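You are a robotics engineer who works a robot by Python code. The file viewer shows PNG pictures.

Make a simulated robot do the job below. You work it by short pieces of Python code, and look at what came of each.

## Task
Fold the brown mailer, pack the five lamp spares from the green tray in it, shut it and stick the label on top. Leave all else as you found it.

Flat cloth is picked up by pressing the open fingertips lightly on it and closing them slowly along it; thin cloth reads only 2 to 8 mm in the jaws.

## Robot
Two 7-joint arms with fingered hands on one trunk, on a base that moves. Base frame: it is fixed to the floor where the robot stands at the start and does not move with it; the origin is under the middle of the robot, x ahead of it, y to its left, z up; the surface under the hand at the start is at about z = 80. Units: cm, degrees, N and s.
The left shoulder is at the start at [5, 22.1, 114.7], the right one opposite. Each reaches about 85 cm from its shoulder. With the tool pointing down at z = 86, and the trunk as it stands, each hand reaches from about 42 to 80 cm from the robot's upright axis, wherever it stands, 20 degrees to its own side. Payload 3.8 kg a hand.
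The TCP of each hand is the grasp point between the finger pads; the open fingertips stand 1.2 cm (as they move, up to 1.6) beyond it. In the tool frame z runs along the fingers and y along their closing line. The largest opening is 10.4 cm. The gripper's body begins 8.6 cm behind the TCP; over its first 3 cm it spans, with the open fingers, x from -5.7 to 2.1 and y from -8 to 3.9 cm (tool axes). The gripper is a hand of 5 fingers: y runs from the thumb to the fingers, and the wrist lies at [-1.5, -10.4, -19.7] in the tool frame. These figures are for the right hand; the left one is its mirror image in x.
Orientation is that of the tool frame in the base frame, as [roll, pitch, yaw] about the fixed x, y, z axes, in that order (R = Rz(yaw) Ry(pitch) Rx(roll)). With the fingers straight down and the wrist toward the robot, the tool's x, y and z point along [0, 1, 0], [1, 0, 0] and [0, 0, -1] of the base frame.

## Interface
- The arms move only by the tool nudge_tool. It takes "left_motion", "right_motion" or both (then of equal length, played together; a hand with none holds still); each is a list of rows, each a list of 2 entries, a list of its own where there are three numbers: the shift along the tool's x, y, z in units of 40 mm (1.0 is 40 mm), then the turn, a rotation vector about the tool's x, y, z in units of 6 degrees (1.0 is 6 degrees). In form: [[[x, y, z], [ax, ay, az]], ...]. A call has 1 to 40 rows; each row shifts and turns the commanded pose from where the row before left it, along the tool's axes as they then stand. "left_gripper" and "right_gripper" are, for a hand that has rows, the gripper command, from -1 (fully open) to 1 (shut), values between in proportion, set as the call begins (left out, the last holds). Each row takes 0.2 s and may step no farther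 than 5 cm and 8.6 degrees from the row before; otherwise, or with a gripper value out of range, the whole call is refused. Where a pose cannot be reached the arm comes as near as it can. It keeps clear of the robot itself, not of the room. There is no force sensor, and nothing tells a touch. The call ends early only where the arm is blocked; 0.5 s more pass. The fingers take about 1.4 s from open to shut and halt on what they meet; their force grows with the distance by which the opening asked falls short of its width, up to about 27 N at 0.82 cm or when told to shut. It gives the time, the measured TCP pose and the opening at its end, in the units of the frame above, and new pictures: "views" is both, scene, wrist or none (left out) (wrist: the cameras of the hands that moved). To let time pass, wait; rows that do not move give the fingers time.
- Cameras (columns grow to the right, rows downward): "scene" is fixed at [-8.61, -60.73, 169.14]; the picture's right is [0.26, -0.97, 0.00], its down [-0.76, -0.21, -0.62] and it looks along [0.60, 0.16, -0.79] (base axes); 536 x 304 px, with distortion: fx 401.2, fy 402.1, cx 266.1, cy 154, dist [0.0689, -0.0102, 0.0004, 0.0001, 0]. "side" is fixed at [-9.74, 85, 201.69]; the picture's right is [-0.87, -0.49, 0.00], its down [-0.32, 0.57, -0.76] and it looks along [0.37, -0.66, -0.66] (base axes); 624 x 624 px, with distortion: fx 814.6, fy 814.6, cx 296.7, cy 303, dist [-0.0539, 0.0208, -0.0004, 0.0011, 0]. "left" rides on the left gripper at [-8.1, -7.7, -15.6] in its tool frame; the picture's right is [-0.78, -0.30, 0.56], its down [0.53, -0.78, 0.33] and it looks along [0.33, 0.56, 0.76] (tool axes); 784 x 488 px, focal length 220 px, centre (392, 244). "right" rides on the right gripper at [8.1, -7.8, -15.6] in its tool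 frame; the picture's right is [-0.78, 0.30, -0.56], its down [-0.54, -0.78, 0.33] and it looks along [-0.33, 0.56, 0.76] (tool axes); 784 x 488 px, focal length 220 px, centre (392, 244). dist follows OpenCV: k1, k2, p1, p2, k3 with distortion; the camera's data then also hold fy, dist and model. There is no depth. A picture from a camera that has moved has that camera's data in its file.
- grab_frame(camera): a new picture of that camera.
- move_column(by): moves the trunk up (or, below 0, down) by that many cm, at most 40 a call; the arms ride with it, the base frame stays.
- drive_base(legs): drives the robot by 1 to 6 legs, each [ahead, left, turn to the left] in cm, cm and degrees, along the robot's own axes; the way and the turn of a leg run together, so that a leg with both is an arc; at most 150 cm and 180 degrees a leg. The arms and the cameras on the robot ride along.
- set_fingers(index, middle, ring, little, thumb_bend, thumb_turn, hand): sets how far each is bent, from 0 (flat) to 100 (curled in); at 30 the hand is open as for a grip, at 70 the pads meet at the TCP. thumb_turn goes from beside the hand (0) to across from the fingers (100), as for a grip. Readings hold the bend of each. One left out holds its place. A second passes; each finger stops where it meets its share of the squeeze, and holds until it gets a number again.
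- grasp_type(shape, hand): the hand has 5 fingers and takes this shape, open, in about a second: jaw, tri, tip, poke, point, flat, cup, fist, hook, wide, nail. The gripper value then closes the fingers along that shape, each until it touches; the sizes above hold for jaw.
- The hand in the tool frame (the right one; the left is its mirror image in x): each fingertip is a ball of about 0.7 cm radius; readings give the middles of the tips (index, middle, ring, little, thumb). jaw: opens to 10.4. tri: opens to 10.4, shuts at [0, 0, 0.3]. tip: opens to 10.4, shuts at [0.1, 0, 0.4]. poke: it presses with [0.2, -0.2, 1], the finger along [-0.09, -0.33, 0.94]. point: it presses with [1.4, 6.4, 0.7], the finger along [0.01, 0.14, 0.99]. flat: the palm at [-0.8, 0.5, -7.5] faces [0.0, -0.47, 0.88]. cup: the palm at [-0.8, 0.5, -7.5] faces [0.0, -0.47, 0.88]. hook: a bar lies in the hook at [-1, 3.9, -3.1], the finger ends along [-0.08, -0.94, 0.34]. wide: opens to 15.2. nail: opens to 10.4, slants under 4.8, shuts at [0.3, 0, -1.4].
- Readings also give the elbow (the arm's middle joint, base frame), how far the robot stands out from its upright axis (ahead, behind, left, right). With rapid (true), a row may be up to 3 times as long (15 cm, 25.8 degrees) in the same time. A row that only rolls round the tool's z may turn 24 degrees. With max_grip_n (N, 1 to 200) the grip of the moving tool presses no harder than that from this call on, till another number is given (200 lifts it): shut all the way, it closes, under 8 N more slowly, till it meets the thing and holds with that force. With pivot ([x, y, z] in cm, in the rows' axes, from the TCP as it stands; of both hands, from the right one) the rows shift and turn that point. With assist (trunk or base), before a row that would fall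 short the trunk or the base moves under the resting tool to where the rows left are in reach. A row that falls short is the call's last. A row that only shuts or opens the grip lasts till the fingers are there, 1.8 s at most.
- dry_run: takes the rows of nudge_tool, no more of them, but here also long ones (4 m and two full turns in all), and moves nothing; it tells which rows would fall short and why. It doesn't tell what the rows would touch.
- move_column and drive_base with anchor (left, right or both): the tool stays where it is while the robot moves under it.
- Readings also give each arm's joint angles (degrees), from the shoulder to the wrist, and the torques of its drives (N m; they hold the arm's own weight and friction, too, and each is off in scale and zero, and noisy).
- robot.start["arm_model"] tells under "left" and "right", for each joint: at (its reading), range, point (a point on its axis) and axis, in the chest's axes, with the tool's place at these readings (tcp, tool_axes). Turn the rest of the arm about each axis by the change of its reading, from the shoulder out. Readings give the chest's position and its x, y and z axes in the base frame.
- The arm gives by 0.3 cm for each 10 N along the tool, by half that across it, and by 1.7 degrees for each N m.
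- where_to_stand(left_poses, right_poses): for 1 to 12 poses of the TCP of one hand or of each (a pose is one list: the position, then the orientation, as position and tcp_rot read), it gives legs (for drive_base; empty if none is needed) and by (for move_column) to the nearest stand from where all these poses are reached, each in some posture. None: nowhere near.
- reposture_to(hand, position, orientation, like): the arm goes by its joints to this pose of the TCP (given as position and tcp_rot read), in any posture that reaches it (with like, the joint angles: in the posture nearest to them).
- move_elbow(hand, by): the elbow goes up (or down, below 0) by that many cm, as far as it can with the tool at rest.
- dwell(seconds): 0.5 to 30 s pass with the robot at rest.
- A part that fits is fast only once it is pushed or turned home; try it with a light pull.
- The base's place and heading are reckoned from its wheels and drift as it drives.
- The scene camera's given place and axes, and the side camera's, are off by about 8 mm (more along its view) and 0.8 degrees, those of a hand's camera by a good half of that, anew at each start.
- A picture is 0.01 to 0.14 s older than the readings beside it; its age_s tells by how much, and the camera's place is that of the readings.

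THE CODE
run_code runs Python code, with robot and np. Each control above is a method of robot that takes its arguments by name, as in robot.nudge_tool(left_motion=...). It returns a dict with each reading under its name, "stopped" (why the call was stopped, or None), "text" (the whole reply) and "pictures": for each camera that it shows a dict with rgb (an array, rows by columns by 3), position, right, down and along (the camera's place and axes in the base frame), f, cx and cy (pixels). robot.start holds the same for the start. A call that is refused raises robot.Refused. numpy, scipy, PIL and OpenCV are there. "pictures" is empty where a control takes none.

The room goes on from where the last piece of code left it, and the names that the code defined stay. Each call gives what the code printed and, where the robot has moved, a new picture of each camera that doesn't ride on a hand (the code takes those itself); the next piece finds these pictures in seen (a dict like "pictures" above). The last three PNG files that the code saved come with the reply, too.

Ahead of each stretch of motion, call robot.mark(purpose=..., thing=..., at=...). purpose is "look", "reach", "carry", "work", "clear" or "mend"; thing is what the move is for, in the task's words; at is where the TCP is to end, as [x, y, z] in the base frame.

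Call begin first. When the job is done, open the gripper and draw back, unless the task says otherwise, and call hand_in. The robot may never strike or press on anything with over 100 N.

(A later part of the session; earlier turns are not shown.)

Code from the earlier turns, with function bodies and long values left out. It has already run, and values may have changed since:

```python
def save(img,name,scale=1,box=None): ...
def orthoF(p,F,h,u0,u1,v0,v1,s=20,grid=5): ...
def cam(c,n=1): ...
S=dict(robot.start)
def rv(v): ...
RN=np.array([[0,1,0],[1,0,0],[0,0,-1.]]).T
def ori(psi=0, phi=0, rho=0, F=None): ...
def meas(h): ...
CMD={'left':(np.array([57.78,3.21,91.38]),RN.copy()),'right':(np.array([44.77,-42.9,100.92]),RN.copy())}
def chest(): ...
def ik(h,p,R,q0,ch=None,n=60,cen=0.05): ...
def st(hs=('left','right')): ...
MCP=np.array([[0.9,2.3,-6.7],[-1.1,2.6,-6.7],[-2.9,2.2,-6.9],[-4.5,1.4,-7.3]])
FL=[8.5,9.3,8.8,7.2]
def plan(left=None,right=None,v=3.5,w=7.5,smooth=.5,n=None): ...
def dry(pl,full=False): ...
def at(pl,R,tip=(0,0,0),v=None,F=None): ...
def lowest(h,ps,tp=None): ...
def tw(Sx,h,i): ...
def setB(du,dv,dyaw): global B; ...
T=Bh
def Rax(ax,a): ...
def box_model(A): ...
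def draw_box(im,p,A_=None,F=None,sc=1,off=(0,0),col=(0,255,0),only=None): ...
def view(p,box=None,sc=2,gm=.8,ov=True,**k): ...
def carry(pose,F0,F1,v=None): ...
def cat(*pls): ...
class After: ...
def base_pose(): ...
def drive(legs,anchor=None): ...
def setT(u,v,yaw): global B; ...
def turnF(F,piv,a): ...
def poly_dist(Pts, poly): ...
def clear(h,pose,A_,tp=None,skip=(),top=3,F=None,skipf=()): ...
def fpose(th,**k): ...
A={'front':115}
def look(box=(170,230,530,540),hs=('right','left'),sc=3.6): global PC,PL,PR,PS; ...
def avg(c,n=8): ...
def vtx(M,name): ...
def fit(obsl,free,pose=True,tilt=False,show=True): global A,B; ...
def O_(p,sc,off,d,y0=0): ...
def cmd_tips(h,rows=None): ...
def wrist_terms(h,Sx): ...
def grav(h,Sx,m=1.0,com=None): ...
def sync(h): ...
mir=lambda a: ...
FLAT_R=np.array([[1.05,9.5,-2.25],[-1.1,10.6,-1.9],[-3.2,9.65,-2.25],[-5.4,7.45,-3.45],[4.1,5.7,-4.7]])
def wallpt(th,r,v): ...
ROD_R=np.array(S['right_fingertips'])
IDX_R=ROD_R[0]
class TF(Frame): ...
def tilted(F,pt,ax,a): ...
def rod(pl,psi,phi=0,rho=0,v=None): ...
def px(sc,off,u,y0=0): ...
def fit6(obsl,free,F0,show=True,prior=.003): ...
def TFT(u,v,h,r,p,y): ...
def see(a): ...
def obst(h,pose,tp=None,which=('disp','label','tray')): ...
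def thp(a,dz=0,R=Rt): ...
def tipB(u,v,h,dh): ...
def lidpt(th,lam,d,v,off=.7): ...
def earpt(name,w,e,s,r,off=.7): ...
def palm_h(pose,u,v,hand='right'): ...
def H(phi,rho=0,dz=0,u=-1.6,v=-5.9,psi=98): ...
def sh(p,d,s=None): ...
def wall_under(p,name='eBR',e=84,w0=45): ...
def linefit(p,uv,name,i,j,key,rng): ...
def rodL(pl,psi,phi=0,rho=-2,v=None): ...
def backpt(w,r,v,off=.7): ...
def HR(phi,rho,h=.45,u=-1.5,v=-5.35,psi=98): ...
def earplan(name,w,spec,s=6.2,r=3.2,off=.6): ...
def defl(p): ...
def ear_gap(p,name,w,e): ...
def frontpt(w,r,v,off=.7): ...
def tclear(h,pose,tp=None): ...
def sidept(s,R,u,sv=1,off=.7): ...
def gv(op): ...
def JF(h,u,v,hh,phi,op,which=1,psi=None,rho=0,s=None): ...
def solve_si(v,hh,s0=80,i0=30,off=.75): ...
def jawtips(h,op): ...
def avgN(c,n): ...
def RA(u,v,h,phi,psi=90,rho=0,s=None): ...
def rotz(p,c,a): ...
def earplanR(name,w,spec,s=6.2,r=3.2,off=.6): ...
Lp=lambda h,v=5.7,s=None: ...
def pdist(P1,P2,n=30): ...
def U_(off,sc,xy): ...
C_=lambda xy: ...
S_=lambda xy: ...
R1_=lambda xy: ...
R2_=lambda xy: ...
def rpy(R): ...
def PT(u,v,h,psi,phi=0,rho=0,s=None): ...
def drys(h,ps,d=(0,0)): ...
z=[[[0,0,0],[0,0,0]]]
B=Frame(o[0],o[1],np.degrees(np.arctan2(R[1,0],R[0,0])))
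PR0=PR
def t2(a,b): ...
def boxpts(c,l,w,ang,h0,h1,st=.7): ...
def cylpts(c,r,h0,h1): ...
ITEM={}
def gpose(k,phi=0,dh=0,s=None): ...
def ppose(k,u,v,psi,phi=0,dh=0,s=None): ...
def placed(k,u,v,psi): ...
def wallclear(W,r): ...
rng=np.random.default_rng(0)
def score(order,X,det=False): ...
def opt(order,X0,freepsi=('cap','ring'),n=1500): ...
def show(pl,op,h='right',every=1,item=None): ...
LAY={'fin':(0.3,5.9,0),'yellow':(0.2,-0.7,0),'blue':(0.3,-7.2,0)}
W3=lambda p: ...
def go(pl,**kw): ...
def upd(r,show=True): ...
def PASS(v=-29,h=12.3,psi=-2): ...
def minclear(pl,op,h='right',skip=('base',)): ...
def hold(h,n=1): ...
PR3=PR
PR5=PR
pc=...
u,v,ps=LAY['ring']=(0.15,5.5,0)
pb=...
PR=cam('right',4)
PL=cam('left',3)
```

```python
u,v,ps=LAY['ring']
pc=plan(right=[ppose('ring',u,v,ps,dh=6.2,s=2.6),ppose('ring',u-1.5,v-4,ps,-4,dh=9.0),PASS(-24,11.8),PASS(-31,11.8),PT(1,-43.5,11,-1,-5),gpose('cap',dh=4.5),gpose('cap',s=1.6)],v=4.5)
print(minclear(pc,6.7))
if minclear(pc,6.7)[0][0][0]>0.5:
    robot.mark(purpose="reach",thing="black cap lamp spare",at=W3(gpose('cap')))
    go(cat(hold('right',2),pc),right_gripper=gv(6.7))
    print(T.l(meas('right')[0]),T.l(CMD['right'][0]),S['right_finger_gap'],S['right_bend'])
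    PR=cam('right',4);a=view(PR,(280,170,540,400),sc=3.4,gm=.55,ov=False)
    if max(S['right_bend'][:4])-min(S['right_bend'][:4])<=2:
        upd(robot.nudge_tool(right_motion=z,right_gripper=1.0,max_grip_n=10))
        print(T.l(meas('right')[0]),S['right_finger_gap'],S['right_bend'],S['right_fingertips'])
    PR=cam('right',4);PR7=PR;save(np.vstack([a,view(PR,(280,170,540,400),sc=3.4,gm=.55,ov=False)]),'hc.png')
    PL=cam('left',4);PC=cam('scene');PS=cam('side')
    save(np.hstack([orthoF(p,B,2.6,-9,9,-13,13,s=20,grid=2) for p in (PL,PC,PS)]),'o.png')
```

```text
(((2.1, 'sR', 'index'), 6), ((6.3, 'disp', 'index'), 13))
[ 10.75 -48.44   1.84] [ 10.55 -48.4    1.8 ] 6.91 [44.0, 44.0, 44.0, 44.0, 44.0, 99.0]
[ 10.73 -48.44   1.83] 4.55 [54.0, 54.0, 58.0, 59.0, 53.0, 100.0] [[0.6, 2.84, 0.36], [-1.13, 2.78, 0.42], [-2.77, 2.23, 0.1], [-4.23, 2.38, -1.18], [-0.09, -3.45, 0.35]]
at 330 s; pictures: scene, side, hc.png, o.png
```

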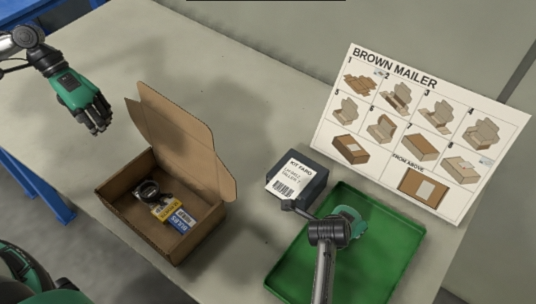

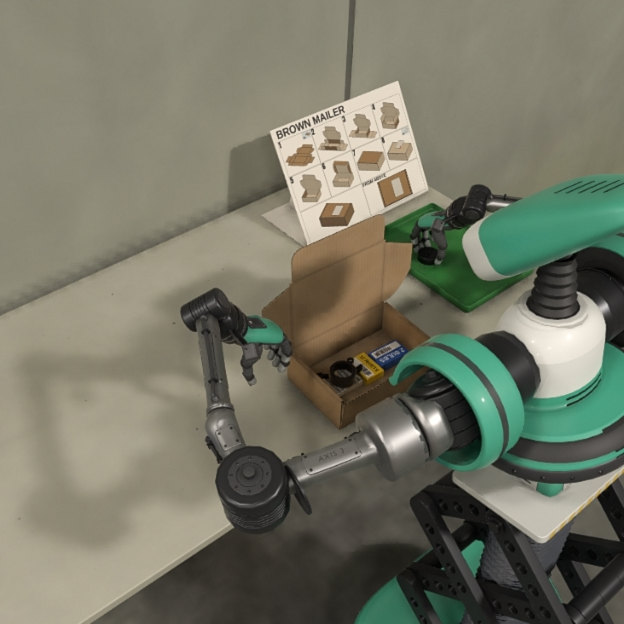

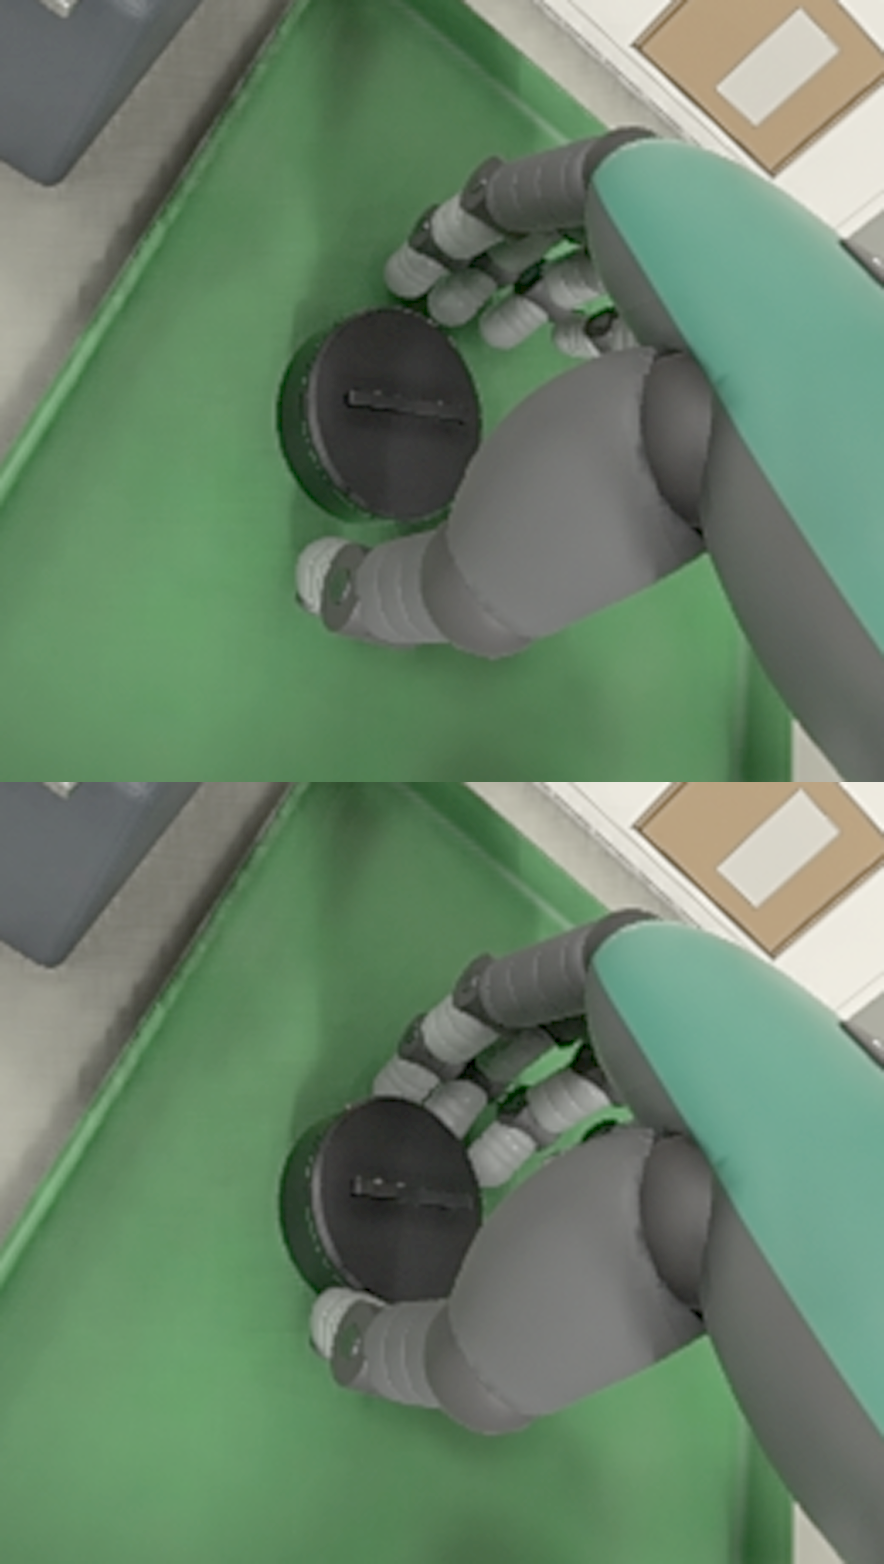

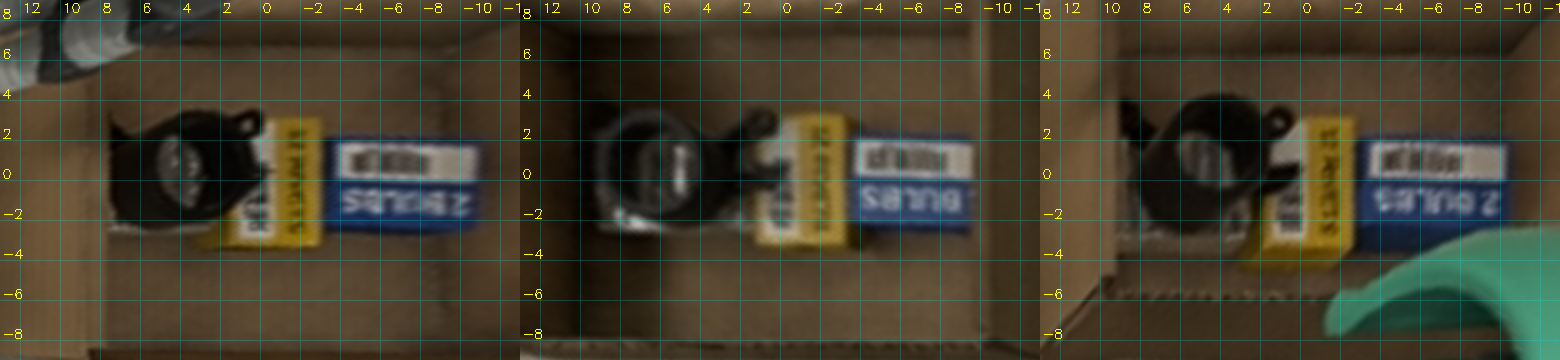

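```python
u,v,ps=LAY['cap']=(0.3,-5.95,0)
pb=plan(right=[gpose('cap',dh=3.8,s=2.2),PT(1,-43.5,11.3,-1,-5),PASS(-31,12.2),PASS(-25,12.2),ppose('cap',u-1,v-.5,ps,-3,dh=9.0),ppose('cap',u,v,ps,dh=5.5,s=2.3),ppose('cap',u,v,ps,dh=2.5,s=1.3)],v=4.2)
print(minclear(pb,4.7))
robot.mark(purpose="carry",thing="black cap lamp spare",at=W3(pb['right'][-1]))
go(pb);st(('right',))
PR=cam('right',4);PL=cam('left',3);PC=cam('scene');save(np.vstack([view(PR,(200,130,550,400),sc=2.9,gm=.6,ov=False)[:,:1015],view(PL,(340,80,490,230),sc=6.8,gm=.6,ov=False)[:,:1015]]),'hc.png')
print(MCP,FL,IDX_R,ROD_R,FLAT_R)
```

```text
(((1.3, 'iR', 'little'), 18), ((6.5, 'disp', 'index'), 3))
right tcp [ 0.2  -5.79  4.07] err [-0.1  -0.09 -0.08] rot err [ 0.1   0.1  -0.02] gap 4.14 bend [54.0, 54.0, 59.0, 60.0, 52.0, 100.0]
   tips [[3.04, -5.19, 3.71], [2.95, -6.81, 3.68], [2.32, -8.63, 3.97], [2.49, -10.18, 5.23], [-3.12, -5.79, 3.76]]
   q [69.0, 36.0, -85.2, 128.4, 27.0, -95.5, 90.0] elbow [8.23, -55.85, 102.73]
[[ 0.9  2.3 -6.7]
 [-1.1  2.6 -6.7]
 [-2.9  2.2 -6.9]
 [-4.5  1.4 -7.3]] [8.5, 9.3, 8.8, 7.2] [ 1.16  9.61 -2.52] [[ 1.16  9.61 -2.52]
 [-0.98 -1.16 -4.88]
 [-2.46 -1.48 -5.52]
 [-4.1  -1.61 -5.93]
 [10.79 -2.66 -7.86]] [[ 1.05  9.5  -2.25]
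 [-1.1  10.6  -1.9 ]
 [-3.2   9.65 -2.25]
 [-5.4   7.45 -3.45]
 [ 4.1   5.7  -4.7 ]]
at 335 s; pictures: scene, side, hc.png
```

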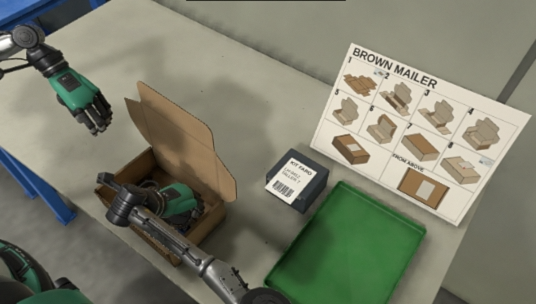

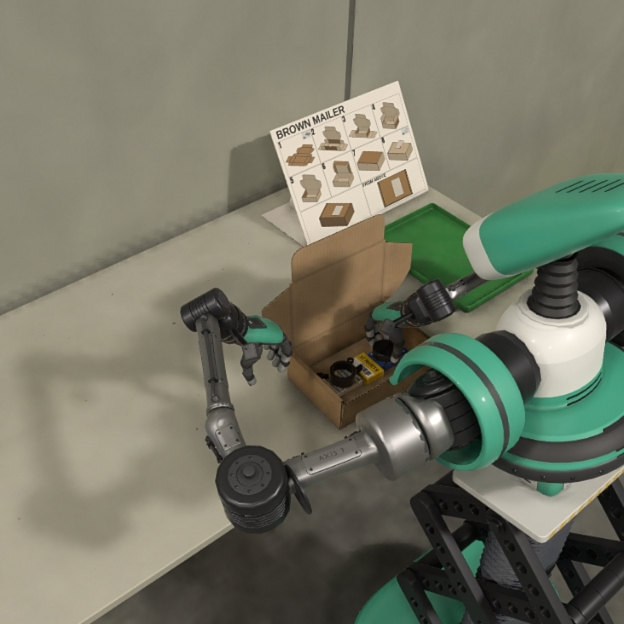

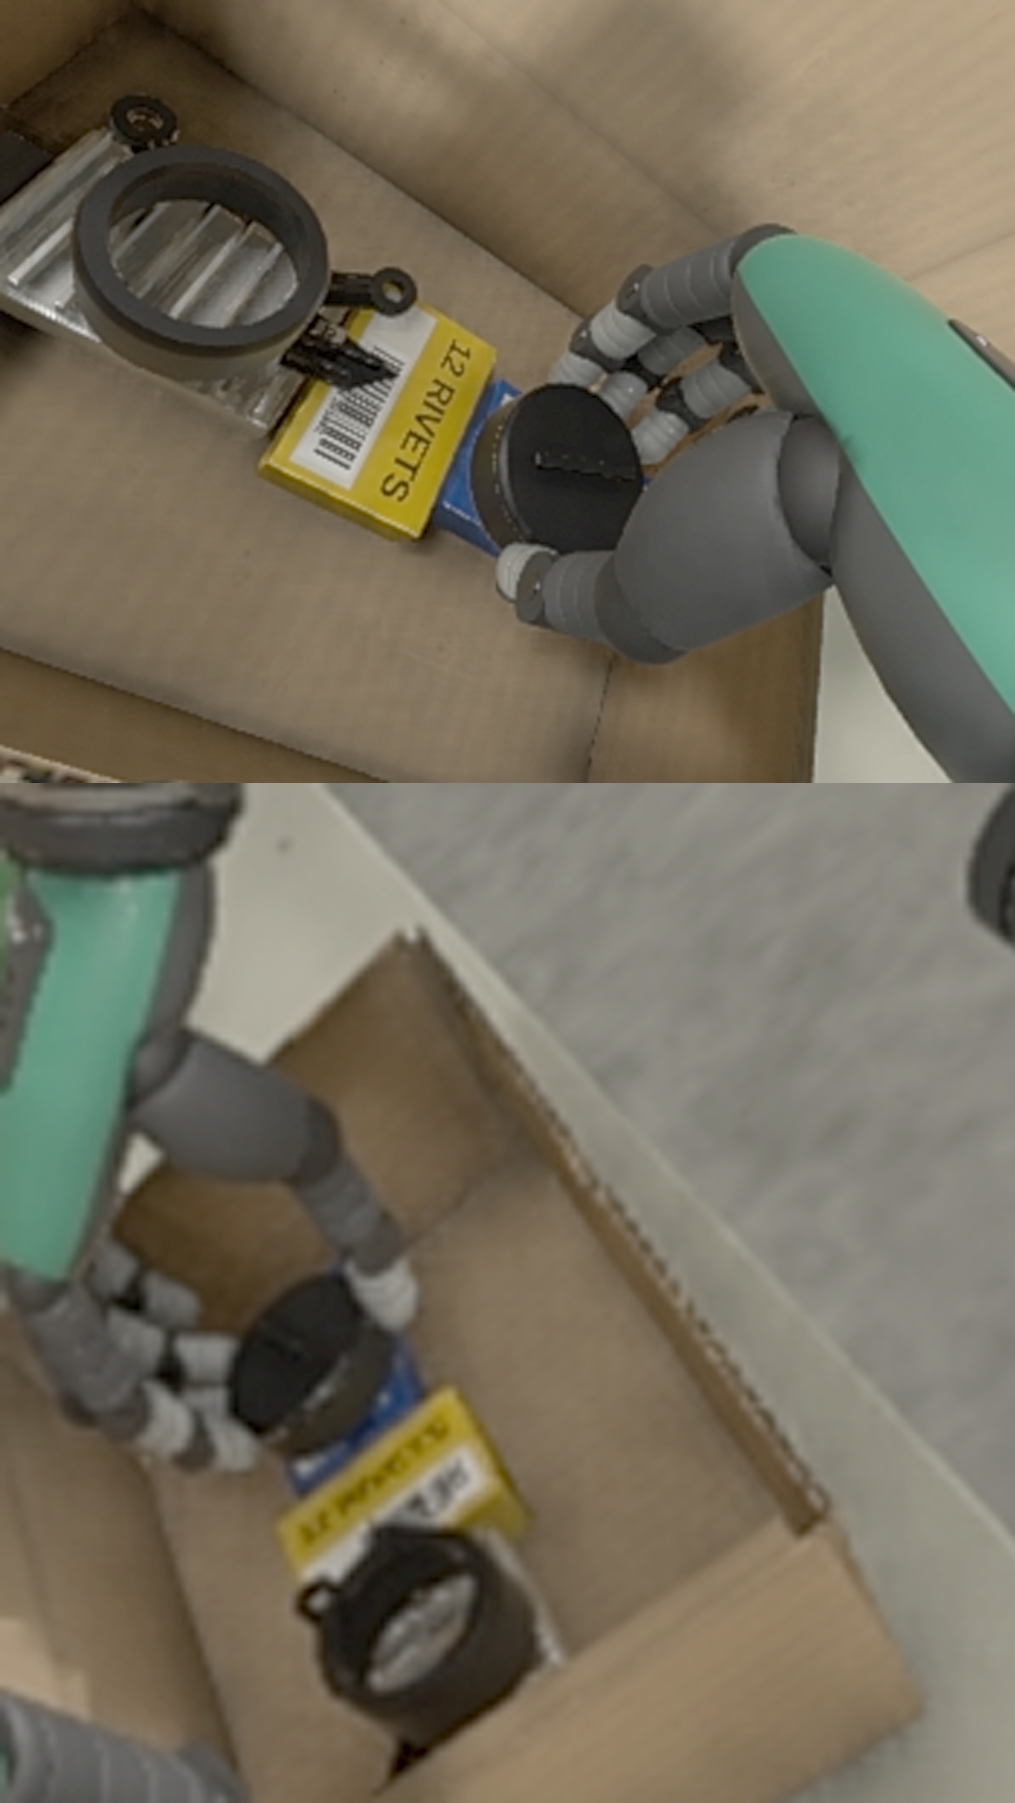

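```python
def Alid(th,dl=None,dr=None,tk=None):
    A2=dict(A);A2['lid']=th+90-A['back']
    if dl is not None:A2['dL']=dl
    if dr is not None:A2['dR']=dr
    if tk is not None:A2['tuck']=tk
    return A2
def fpt(side,th,de,s,d,off=0.):
    # point on dust flap, off = distance out of its outer face
    k='dL' if side>0 else 'dR';Rm,tm=box_model(Alid(th,de,de))['_'+k];return Rm@np.array([15.92+s,side*(11.8+d),-off if off else .1])+tm
def tpt(th,tk,d,v,off=0.):
    Rm,tm=box_model(Alid(th,tk=tk))['_tuck'];return Rm@np.array([32.35+d,v,-off if off else .1])+tm
def mir(h,p): return np.array(p,float)*([-1,1,1] if h=='left' else 1)
SD={'left':1,'right':-1}
GRV=np.array([-0.15,4.1,-2.65]);KM=np.array([-1.1,3.85,-2.56])
def kpose(h,pt,psi,tp=GRV,phi=0,s=None): return at(pt,ori(-SD[h]*psi,phi),mir(h,tp),s)
TH0=A['back']+A['lid']-90;print(TH0)
PRE={}
for h in SD:
    E=fpt(SD[h],TH0,A['dL' if h=='left' else 'dR'],12.3,6.53);PRE[h]=kpose(h,E+[1.0,SD[h]*1.8,0],115);print(h,E.round(2),B.l(PRE[h][0]).round(1))
u,v,ps=LAY['cap']
q1=plan(right=[ppose('cap',u,v+.1,ps,dh=5.8,s=2.4),ppose('cap',u-1.0,v-.3,ps+3,-3,dh=9.0),at((-2,-13,13.5),ori(20,-6))],v=4.2)
with After(q1):
    q2=plan(right=[at((-1,-21,15.5),ori(55,-4)),at((4,-26,17),ori(95,0)),PRE['right']],left=[at((5,25.5,16.5),ori(-104,0)),PRE['left']],v=4,w=8.2)
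print(minclear(q1,6.7),minclear(q2,3.),minclear(q2,1.,'left'),minclear(q2,0.))
dry(cat(q1,q2))
with After(cat(q1,q2)):
    for h in SD:
        ps_=[kpose(h,fpt(SD[h],0,de,12.3,6.53),115-25*min(1,de/70)) for de in(10,30,50,70)]+[kpose(h,fpt(SD[h],th,97,12.3,4.5,.95),90,KM) for th in(0,20,40,57)]
        print(h,drys(h,ps_))
        if h=='left':
            th4=jawtips(h,10.4)[4]
            ps2=[at(B.l(ps_[-1][0])+[0,3,6],ori(-70,0)),at((-4,8,26),ori(-30,0))]+[at(tpt(57,tk,d,3,.7),ori(-10,0),th4) for tk,d in((0,5.8),(30,5.3),(60,4.5),(108,3))]+[at(tpt(75,108,3,3,.7),ori(-10,-16),th4)]
            print(h,drys(h,ps_+ps2))
```

```text
-0.8999999999999915
left [ 9.24 18.33 19.87] [11.8 23.9 17.2]
right [  7.84 -18.18  19.89] [ 10.4 -23.8  17.2]
(((1.4, 'iR', 'little'), 0), ((14.0, 'label', 'ring'), 0)) (((0.6, 'dR', 'middle'), 11), ((10.0, 'label', 'ring'), 13)) (((0.8, 'dL', 'middle'), 9), ((37.3, 'disp', 'ring'), 12)) (((1.5, 'dR', 'middle'), 11), ((9.8, 'label', 'ring'), 13))
21 rows: every row is in reach
left left hand would fall short: row 7, 8 (row 7: joint 4 at its end (1 is at the shoulder); short by 2.4 cm and 0.0 degrees; the last pose is in reach with the trunk moved by 5.0 cm; with assist the robot looks for a place from which the rows are in reach)
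left left hand would fall short: row 7, 8, 9, 10, 11, 12, 13, 14, 15 (row 7: joint 4 at its end (1 is at the shoulder); short by 2.4 cm and 0.0 degrees; the last pose is in reach with the trunk moved by -5.0 cm; with assist the robot looks for a place from which the rows are in reach)
right every row is in reach
at 335 s; pictures: scene, side
```

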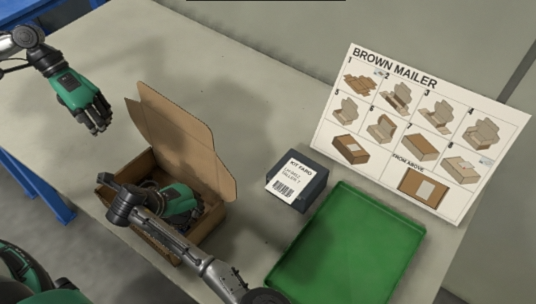

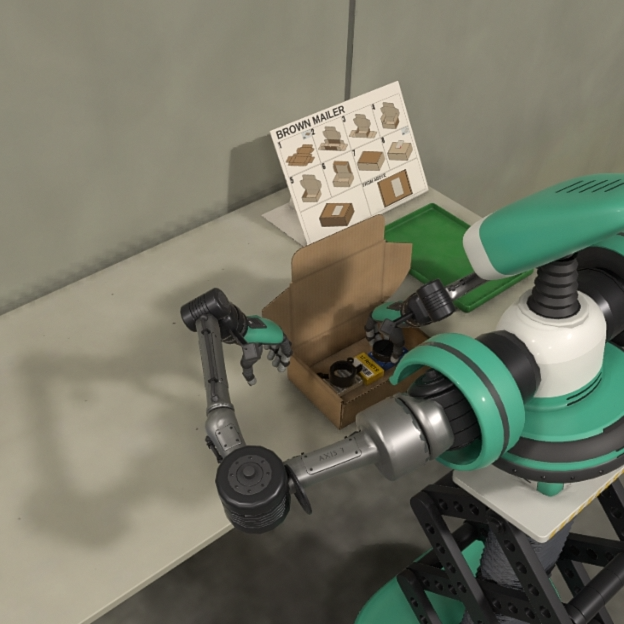

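```python
def lori(beta,rho,psi=0,F=None): return (F or B).R@rv([0,0,psi])@RN@rv([-(90-beta),0,0])@rv([0,rho,0])
def test(d):
  with After(cat(q1,q2)):
    for h in SD:
        ps_=[PRE[h]]+[kpose(h,fpt(SD[h],0,de,12.3,6.53),115-25*min(1,de/70)) for de in(10,30,50,70)]+[kpose(h,fpt(SD[h],th,97,12.3,4.5,.95),90,KM) for th in(0,20,40,57)]
        if h=='left':
            th4=jawtips(h,10.4)[4]
            ps2=[at(B.l(ps_[-1][0])+[0,3,6],ori(-70,0)),at((-4,8,26),ori(-30,0))]+[at(tpt(57,tk,dd,3,.7),ori(-10,0),th4) for tk,dd in((0,5.8),(30,5.3),(60,4.5),(108,3))]+[at(tpt(75,108,3,3,.7),ori(-10,-16),th4),at((-9,3,9),ori(-10,-10)),at((3,-1,9),ori(-45,10))]
        else:
            ps2=[PT(-9,-31,13,60,20),(T.w((3,-34,11)),lori(32,25,0,T)),(T.w((10,-33,7.7)),lori(30,25,0,T)),(T.w((10,-33,14)),lori(30,25,0,T)),(T.w((-4,-25,17)),lori(30,25,0,T)),at((-4,-1.9,13),lori(30,25)),at((-4,-1.9,11.2),lori(22,25)),at((-9,-4,11.2),lori(22,25))]
        print(d,h,drys(h,ps_+ps2,d))
for d in[(-7,0),(-9,0),(-11,0),(-10,2)]: test(d)
```

```text
(-7, 0) left left hand would fall short: row 10, 11, 12, 17 (row 10: joint 4 at its end (1 is at the shoulder); short by 0.9 cm and 3.0 degrees; another posture of the arm reaches the last pose; with assist the robot looks for a place from which the rows are in reach)
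(-7, 0) right right hand would fall short: row 11, 12, 13, 14, 15, 16, 17 (row 11: joint 2, 6 at its end (1 is at the shoulder); short by 7.0 cm and 34.0 degrees; no clear posture reaches the last pose from here; it does with the base 31.8 cm ahead and 31.8 to the left; with assist the robot looks for a place from which the rows are in reach)
(-9, 0) left every row is in reach
(-9, 0) right right hand would fall short: row 11, 12, 13, 14, 15, 16, 17 (row 11: joint 6, 7 at its end (1 is at the shoulder); short by 7.3 cm and 35.0 degrees; no clear posture reaches the last pose from here; it does with the base 0.0 cm ahead and 30.0 to the left and the trunk moved by -15.0; with assist the robot looks for a place from which the rows are in reach)
(-11, 0) left every row is in reach
(-11, 0) right right hand would fall short: row 1, 11, 12, 13, 14, 15, 16, 17 (row 1: joint 4 at its end (1 is at the shoulder); short by 1.3 cm and 0.0 degrees; no clear posture reaches the last pose from here; it does with the base 0.0 cm ahead and 30.0 to the left and the trunk moved by -15.0; with assist the robot looks for a place from which the rows are in reach)
(-10, 2) left every row is in reach
(-10, 2) right right hand would fall short: row 1, 11, 12, 13, 14, 15, 16, 17 (row 1: joint 4 at its end (1 is at the shoulder); short by 1.6 cm and 0.0 degrees; no clear posture reaches the last pose from here; it does with the base 0.0 cm ahead and 30.0 to the left and the trunk moved by -15.0; with assist the robot looks for a place from which the rows are in reach)
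at 335 s; pictures: scene, side
```

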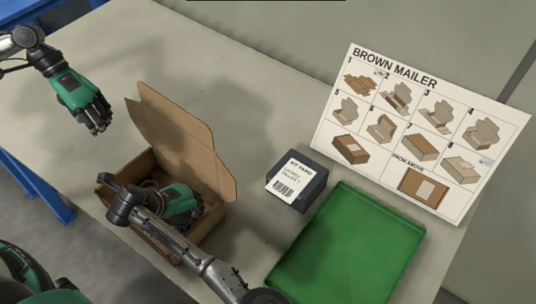

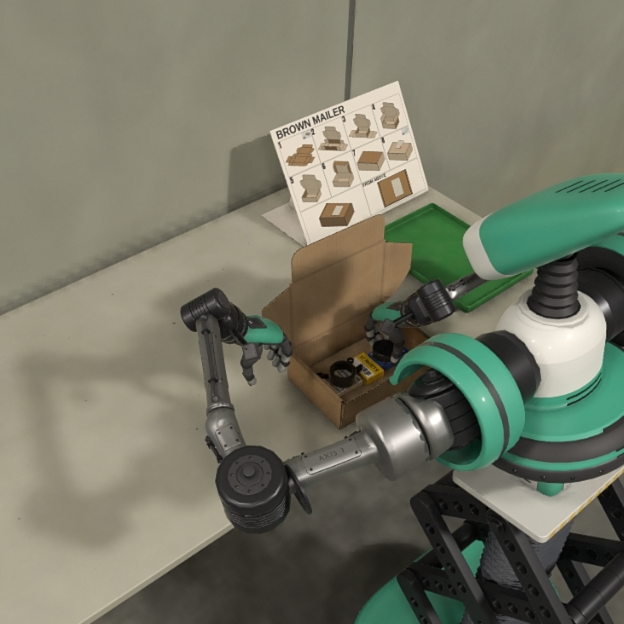

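```python
AM=robot.start['arm_model'];print(AM['right']);print(S['chest position'],S['chest axes'],S['trunk travel left (down, up)'],T.l(S['chest position']))
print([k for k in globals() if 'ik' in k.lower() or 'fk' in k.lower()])
```

```text
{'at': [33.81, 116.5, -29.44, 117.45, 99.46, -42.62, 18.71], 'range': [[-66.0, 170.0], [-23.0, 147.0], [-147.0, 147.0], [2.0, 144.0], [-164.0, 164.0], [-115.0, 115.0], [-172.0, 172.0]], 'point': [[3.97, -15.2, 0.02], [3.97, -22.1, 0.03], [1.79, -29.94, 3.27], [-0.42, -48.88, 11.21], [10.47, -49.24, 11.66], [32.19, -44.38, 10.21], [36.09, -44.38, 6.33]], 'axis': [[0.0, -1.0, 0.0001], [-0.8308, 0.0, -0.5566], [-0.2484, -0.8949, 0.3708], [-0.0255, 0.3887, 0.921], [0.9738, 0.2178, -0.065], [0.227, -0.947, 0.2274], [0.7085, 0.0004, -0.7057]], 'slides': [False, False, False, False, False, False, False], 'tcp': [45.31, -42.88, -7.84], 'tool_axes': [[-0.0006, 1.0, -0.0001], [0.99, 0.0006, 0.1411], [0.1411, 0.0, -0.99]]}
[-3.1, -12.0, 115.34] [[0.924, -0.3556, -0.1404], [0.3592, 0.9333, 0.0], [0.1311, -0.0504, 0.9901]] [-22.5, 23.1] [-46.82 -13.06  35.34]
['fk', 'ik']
at 335 s; pictures: none, as the robot has not moved
```

```python
def chd(d,dz=0):
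    c,Rc=chest();return c+T.R@np.array([d[0],d[1],dz]),Rc
def sols(h,pose,ch,n=14):
    rg=np.array(AM[h]['range']);out=[]
    for k in range(n):
        q0=np.r_[[40,40,-40,100]+rng.normal(0,15,4),rng.uniform(-130,130),rng.uniform(-90,90),rng.uniform(-130,130)]
        q,e,pts=ik(h,pose[0],pose[1],q0,ch,n=50)
        if e<.3 and not any(np.abs(q-o[0]).max()<45 for o in out): out.append((q,T.l(pts[3]),T.l(pts[5])))
    return out
ch=chd((-9,0))
for beta,rho in[(30,0),(30,25),(30,50),(45,25),(35,-25)]:
    for nm,pose in[('pick',(T.w((10,-33,7.7)),lori(beta,rho,0,T))),('place',at((-4,-1.9,12),lori(beta-5,rho)))]:
        print(beta,rho,nm,'low',lowest('right',[pose],jawtips('right',2)))
        for q,el,wr in sols('right',pose,ch): print('    ',q.round(0),'elbow',el.round(0),'wrist',wr.round(0))
```

```text
30 0 pick low [(3.5, 'wrist')]
     [ 15.   0.  -1.  92. -33.  -3.  33.] elbow [-45. -35.   6.] wrist [-12. -34.   9.]
     [ 16.  10. -10.  92. -72. -10.  82.] elbow [-45. -40.   7.] wrist [-12. -34.   9.]
     [ 16.  -4.   2.  92.  45.  -3. -49.] elbow [-45. -33.   6.] wrist [-12. -34.   9.]
     [ 26.  32. -34.  92. 111.  30. -77.] elbow [-42. -49.  11.] wrist [-12. -34.   9.]
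     [ 42.  44. -60.  92. -60. -45. 114.] elbow [-38. -54.  17.] wrist [-12. -35.   9.]
30 0 place low [(5.9, 'wrist')]
     [ 25.  23. -72. 117. -77. -78.  83.] elbow [-43. -44.   8.] wrist [-34. -12.  11.]
     [ 25.  23. -72. 117. 103.  78. -97.] elbow [-43. -44.   8.] wrist [-34. -12.  11.]
30 25 pick low [(2.3, 'wrist')]
     [ 20.   7.   6.  83. 105. -26. -84.] elbow [-43. -39.   7.] wrist [-10. -43.   7.]
     [ 23.  29. -19.  83.  -3.  12.  47.] elbow [-42. -48.  10.] wrist [-10. -43.   7.]
     [ 20.  17.  -5.  83. -53.  18.  85.] elbow [-43. -44.   8.] wrist [-10. -43.   7.]
     [ 44.  49. -61.  83.  79.  29.  -7.] elbow [-38. -56.  19.] wrist [-10. -43.   7.]
     [  27.   37.  -31.   83. -142.  -15. -165.] elbow [-41. -52.  13.] wrist [-10. -43.   7.]
30 25 place low [(4.9, 'wrist')]
     [-21.  -6. -24. 123. -26.   6.  20.] elbow [-64. -31.   8.] wrist [-32. -21.  10.]
     [ -4.  20. -40. 123.  86.  27. -75.] elbow [-56. -44.   7.] wrist [-32. -21.  10.]
     [ -7.  17. -37. 123. -97. -23. 106.] elbow [-57. -42.   7.] wrist [-32. -21.  10.]
     [ -25.  -15.  -21.  123.  112.  -13. -123.] elbow [-65. -26.  10.] wrist [-32. -21.  10.]
30 50 pick low [(-0.5, 'wrist')]
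     [ 53.  42. -66.  57.  31.  48.  57.] elbow [-34. -53.  19.] wrist [ -5. -49.   4.]
     [ 35.  23. -11.  57. -35.  49.  87.] elbow [-37. -46.  12.] wrist [ -5. -49.   4.]
     [  57.   44.  -75.   57. -140.  -49. -126.] elbow [-34. -53.  20.] wrist [ -5. -49.   4.]
30 50 place low [(2.4, 'wrist')]
     [ 21.  45. -58. 117.  73.  33. -22.] elbow [-45. -54.  13.] wrist [-27. -27.   7.]
     [-11.   5. -16. 117. -57.  23.  81.] elbow [-59. -37.   6.] wrist [-27. -27.   7.]
     [ -1.  27. -31. 117.  20.  15.  17.] elbow [-54. -47.   8.] wrist [-27. -27.   7.]
     [-12.   2. -14. 117. 117. -26. -95.] elbow [-59. -35.   6.] wrist [-27. -27.   7.]
     [  26.   47.  -64.  117. -102.  -37.  156.] elbow [-44. -55.  15.] wrist [-27. -27.   7.]
     [  -0.   28.  -33.  117. -153.  -16. -169.] elbow [-53. -48.   8.] wrist [-27. -27.   7.]
45 25 pick low [(5.5, 'thumb')]
     [ 52.  54. -65.  89. 119.  15. -35.] elbow [-38. -57.  22.] wrist [-10. -43.  13.]
     [ 33.  44. -36.  89. -11.  -5.  78.] elbow [-40. -54.  16.] wrist [-10. -43.  13.]
     [  29.   39.  -28.   89. -146.    7. -153.] elbow [-41. -52.  14.] wrist [-10. -43.  13.]
     [ 22.  20.  -6.  89.  63. -22. -24.] elbow [-42. -45.   9.] wrist [-10. -43.  13.]
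45 25 place low [(9.7, 'thumb')]
     [-22. -12. -25. 131.  -2. -17.  -4.] elbow [-64. -28.   9.] wrist [-32. -21.  15.]
     [-12.   6. -32. 131. -39. -24.  47.] elbow [-59. -37.   7.] wrist [-32. -21.  15.]
     [ 19.  36. -58. 131. 129.  52. -90.] elbow [-46. -50.  10.] wrist [-32. -21.  15.]
35 -25 pick low [(4.8, 'wrist')]
     [ 23.   8. -23.  88. -74. -42.  67.] elbow [-42. -38.   7.] wrist [-11. -26.  10.]
     [  25.   12.  -28.   88.  110.   46. -111.] elbow [-41. -40.   8.] wrist [-11. -26.  10.]
35 -25 place low [(7.2, 'wrist')]
     [ 16.   1. -63. 104. -90. -86.  62.] elbow [-47. -33.   6.] wrist [-33.  -4.  12.]
     [ -12.  -20.  -43.  104.   57.   55. -108.] elbow [-59. -23.   9.] wrist [-33.  -4.  12.]
at 335 s; pictures: none, as the robot has not moved
```

```python
def sori(beta,rho,psi=0,F=None): return (F or B).R@rv([0,0,180+psi])@RN@rv([(90-beta),0,0])@rv([0,rho,0])
print(T.R.T@sori(10,0,0,T))
for rho in(0,-20,-35,20):
  for d in[(-9,0)]:
    with After(cat(q1,q2)):
        h='right'
        ps_=[PRE[h]]+[kpose(h,fpt(SD[h],0,de,12.3,6.53),115-25*min(1,de/70)) for de in(10,70)]+[kpose(h,fpt(SD[h],th,97,12.3,4.5,.95),90,KM) for th in(0,57)]
        ps2=[PT(-9,-33,13,120,-15),(T.w((3,-35,10)),sori(25,rho,0,T)),(T.w((10,-33,7.7)),sori(10,rho,0,T)),(T.w((10,-33,14)),sori(15,rho,0,T)),(T.w((-4,-25,17)),sori(25,rho,0,T)),at((-4,-1.9,13),sori(25,rho)),at((-4,-1.9,11.7),sori(24,rho)),at((-10,-4,11.7),sori(24,rho))]
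        print(rho,d,drys(h,ps_+ps2,d))
        q=S['right_joint angles']
        for p in ps_+ps2:
            q,e,pts=ik(h,p[0],p[1],q,chd(d))
            if any(p is x for x in(ps2[2],ps2[6])): print('   ',q.round(0),round(e,2),'elbow',T.l(pts[3]).round(0),'wrist',T.l(pts[5]).round(0),lowest('right',[p[:2]],jawtips('right',2.5)))
```

```text
[[-0.   -0.17  0.98]
 [-1.    0.   -0.  ]
 [ 0.   -0.98 -0.17]]
0 (-9, 0) right hand would fall short: row 11, 12, 13 (row 11: the arm is stretched; short by 9.4 cm and 1.0 degrees; no clear posture reaches the last pose from here; it does with the base 14.1 cm ahead and 14.1 to the left; with assist the robot looks for a place from which the rows are in reach)
    [  80.   46.  -88.   95.   37.  -56. -115.] 0.0 elbow [-31. -54.  28.] wrist [ -8. -32.  21.] [(2.7, 'middle')]
    [ 101.   19. -102.  118.   59.  -86.  -75.] 0.0 elbow [-23. -42.  35.] wrist [-25. -10.  29.] [(7.7, 'middle')]
-20 (-9, 0) right hand would fall short: row 11, 12, 13 (row 11: joint 2 at its end (1 is at the shoulder); short by 4.8 cm and 1.0 degrees; the last pose is in reach with the trunk moved by -20.0 cm; with assist the robot looks for a place from which the rows are in reach)
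    [  81.   54.  -89.   93.   59.  -37. -146.] 0.0 elbow [-33. -57.  29.] wrist [ -7. -38.  21.] [(2.7, 'middle')]
    [ 90.  35. -93. 127.  51. -75. -96.] 0.0 elbow [-27. -49.  31.] wrist [-25. -17.  29.] [(7.8, 'middle')]
-35 (-9, 0) right hand would fall short: row 11, 12, 13 (row 11: the arm is stretched; short by 0.9 cm and 0.0 degrees; the last pose is in reach with the trunk moved by -20.0 cm; with assist the robot looks for a place from which the rows are in reach)
    [  76.   55.  -83.   86.   89.  -34. -170.] 6.21 elbow [-34. -57.  28.] wrist [ -5. -43.  21.] [(2.7, 'middle')]
    [  81.   45.  -87.  129.   54.  -62. -117.] 0.0 elbow [-30. -54.  28.] wrist [-24. -21.  28.] [(7.7, 'middle')]
20 (-9, 0) right hand would fall short: row 11, 12, 13 (row 11: the arm is stretched; short by 12.9 cm and 2.0 degrees; no clear posture reaches the last pose from here; it does with the base 20.0 cm ahead and 0.0 to the left and the trunk moved by -15.0; with assist the robot looks for a place from which the rows are in reach)
    [ 84.  34. -93.  87.  34. -73. -96.] 0.0 elbow [-27. -49.  28.] wrist [ -6. -25.  21.] [(2.6, 'middle')]
    [ 109.    4. -109.  103.   74.  -92.  -61.] 0.0 elbow [-23. -34.  39.] wrist [-24.  -3.  29.] [(7.5, 'middle')]
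at 335 s; pictures: scene, side
```

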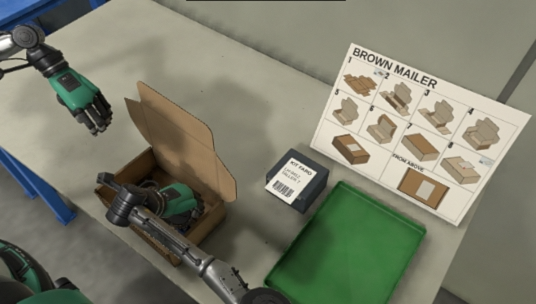

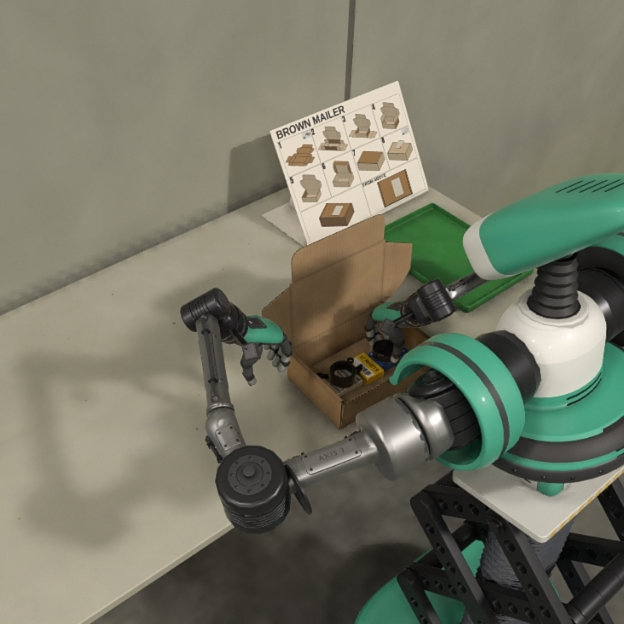

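```python
def lidposes(h):
    return [PRE[h]]+[kpose(h,fpt(SD[h],0,de,12.3,6.53),115-25*min(1,de/70)) for de in(10,70)]+[kpose(h,fpt(SD[h],th,97,12.3,4.5,.95),90,KM) for th in(0,30,57)]
th4=jawtips('left',10.4)[4]
def leftseq():
    ps_=lidposes('left')
    return ps_+[at(B.l(ps_[-1][0])+[0,3,6],ori(-70,0)),at((-4,8,26),ori(-30,0))]+[at(tpt(57,tk,dd,3,.7),ori(-10,0),th4) for tk,dd in((0,5.8),(30,5.3),(60,4.5),(108,3))]+[at(tpt(75,108,3,3,.7),ori(-10,-16),th4),at((-9,3,9),ori(-10,-10)),at((3,-1,9),ori(-45,10))]
def rightseq(rho):
    return [q1['right'][-1],q2['right'][6]]+lidposes('right')+[PT(-9,-33,13,120,-15),(T.w((3,-35,10)),sori(25,rho,0,T)),(T.w((10,-33,7.7)),sori(10,rho,0,T)),(T.w((10,-33,14)),sori(15,rho,0,T)),(T.w((-4,-25,17)),sori(25,rho,0,T)),at((-4,-1.9,13),sori(25,rho)),at((-4,-1.9,11.7),sori(24,rho)),at((-10,-4,11.7),sori(24,rho))]
for d in[(0,0),(-4,0),(-7,0),(-10,0)]:
    print(d,'L',drys('left',leftseq(),d))
    for rho in(0,-20): print(d,rho,'R',drys('right',rightseq(rho),d))
```

```text
(0, 0) L left hand would fall short: row 14 (row 14: joint 4 at its end (1 is at the shoulder); short by 0.7 cm and 1.0 degrees; another posture of the arm reaches the last pose; with assist the robot looks for a place from which the rows are in reach)
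(0, 0) 0 R right hand would fall short: row 16 (row 16: the arm would meet the robot's body; short by 1.2 cm and 0.0 degrees; the last pose is in reach with the trunk moved by 5.0 cm; with assist the robot looks for a place from which the rows are in reach)
(0, 0) -20 R right hand would fall short: row 16 (row 16: joint 4 at its end (1 is at the shoulder); short by 5.2 cm and 0.0 degrees; the last pose is in reach with the trunk moved by 10.0 cm; with assist the robot looks for a place from which the rows are in reach)
(-4, 0) L every row is in reach
(-4, 0) 0 R every row is in reach
(-4, 0) -20 R right hand would fall short: row 16 (row 16: joint 4 at its end (1 is at the shoulder); short by 2.0 cm and 0.0 degrees; the last pose is in reach with the trunk moved by 5.0 cm; with assist the robot looks for a place from which the rows are in reach)
(-7, 0) L left hand would fall short: row 1 (row 1: joint 6 at its end (1 is at the shoulder); short by 0.4 cm and 0.0 degrees; another posture of the arm reaches the last pose; with assist the robot looks for a place from which the rows are in reach)
(-7, 0) 0 R every row is in reach
(-7, 0) -20 R every row is in reach
(-10, 0) L left hand would fall short: row 1 (row 1: the arm is stretched; short by 3.0 cm and 4.0 degrees; another posture of the arm reaches the last pose; with assist the robot looks for a place from which the rows are in reach)
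(-10, 0) 0 R every row is in reach
(-10, 0) -20 R every row is in reach
at 335 s; pictures: scene, side
```

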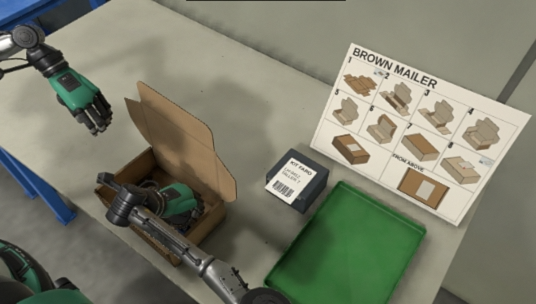

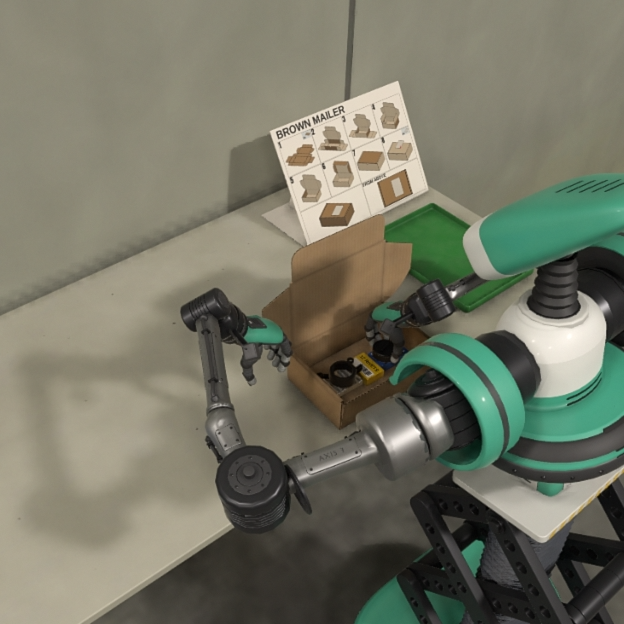

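```python
robot.mark(purpose="clear",thing="black cap lamp spare",at=W3(q1['right'][-1]))
go(cat(hold('right',2),q1),right_gripper=gv(6.4))
robot.mark(purpose="reach",thing="mailer's dust flaps",at=W3(PRE['right']))
go(q2,right_gripper=1.0,left_gripper=1.0,max_grip_n=15)
st()
look(box=(220,170,500,440),sc=4.4)
```

```text
left tcp [11.95 23.91 17.28] err [0.11 0.   0.06] rot err [ 0.   -0.   -0.02] gap 0.03 bend [70.0, 71.0, 71.0, 71.0, 70.0, 100.0]
   tips [[11.26, 23.65, 16.87], [12.86, 23.33, 16.91], [14.34, 22.31, 17.21], [15.59, 21.52, 18.64], [12.1, 24.15, 17.08]]
   q [82.7, 42.4, -57.0, 62.8, 107.4, -109.4, -92.1] elbow [36.29, 16.05, 109.95]
right tcp [ 10.52 -23.94  17.18] err [ 0.08 -0.18 -0.06] rot err [ 0.04 -0.09  0.28] gap 0.0 bend [70.0, 72.0, 71.0, 71.0, 71.0, 100.0]
   tips [[9.78, -23.89, 16.72], [11.38, -23.3, 16.87], [12.86, -22.45, 17.14], [14.04, -21.59, 18.39], [10.66, -24.22, 16.98]]
   q [82.1, 51.0, -63.2, 82.4, 115.1, -96.8, -78.1] elbow [3.75, -60.76, 110.47]
at 343 s; pictures: scene, side, hc.png, side.png
```

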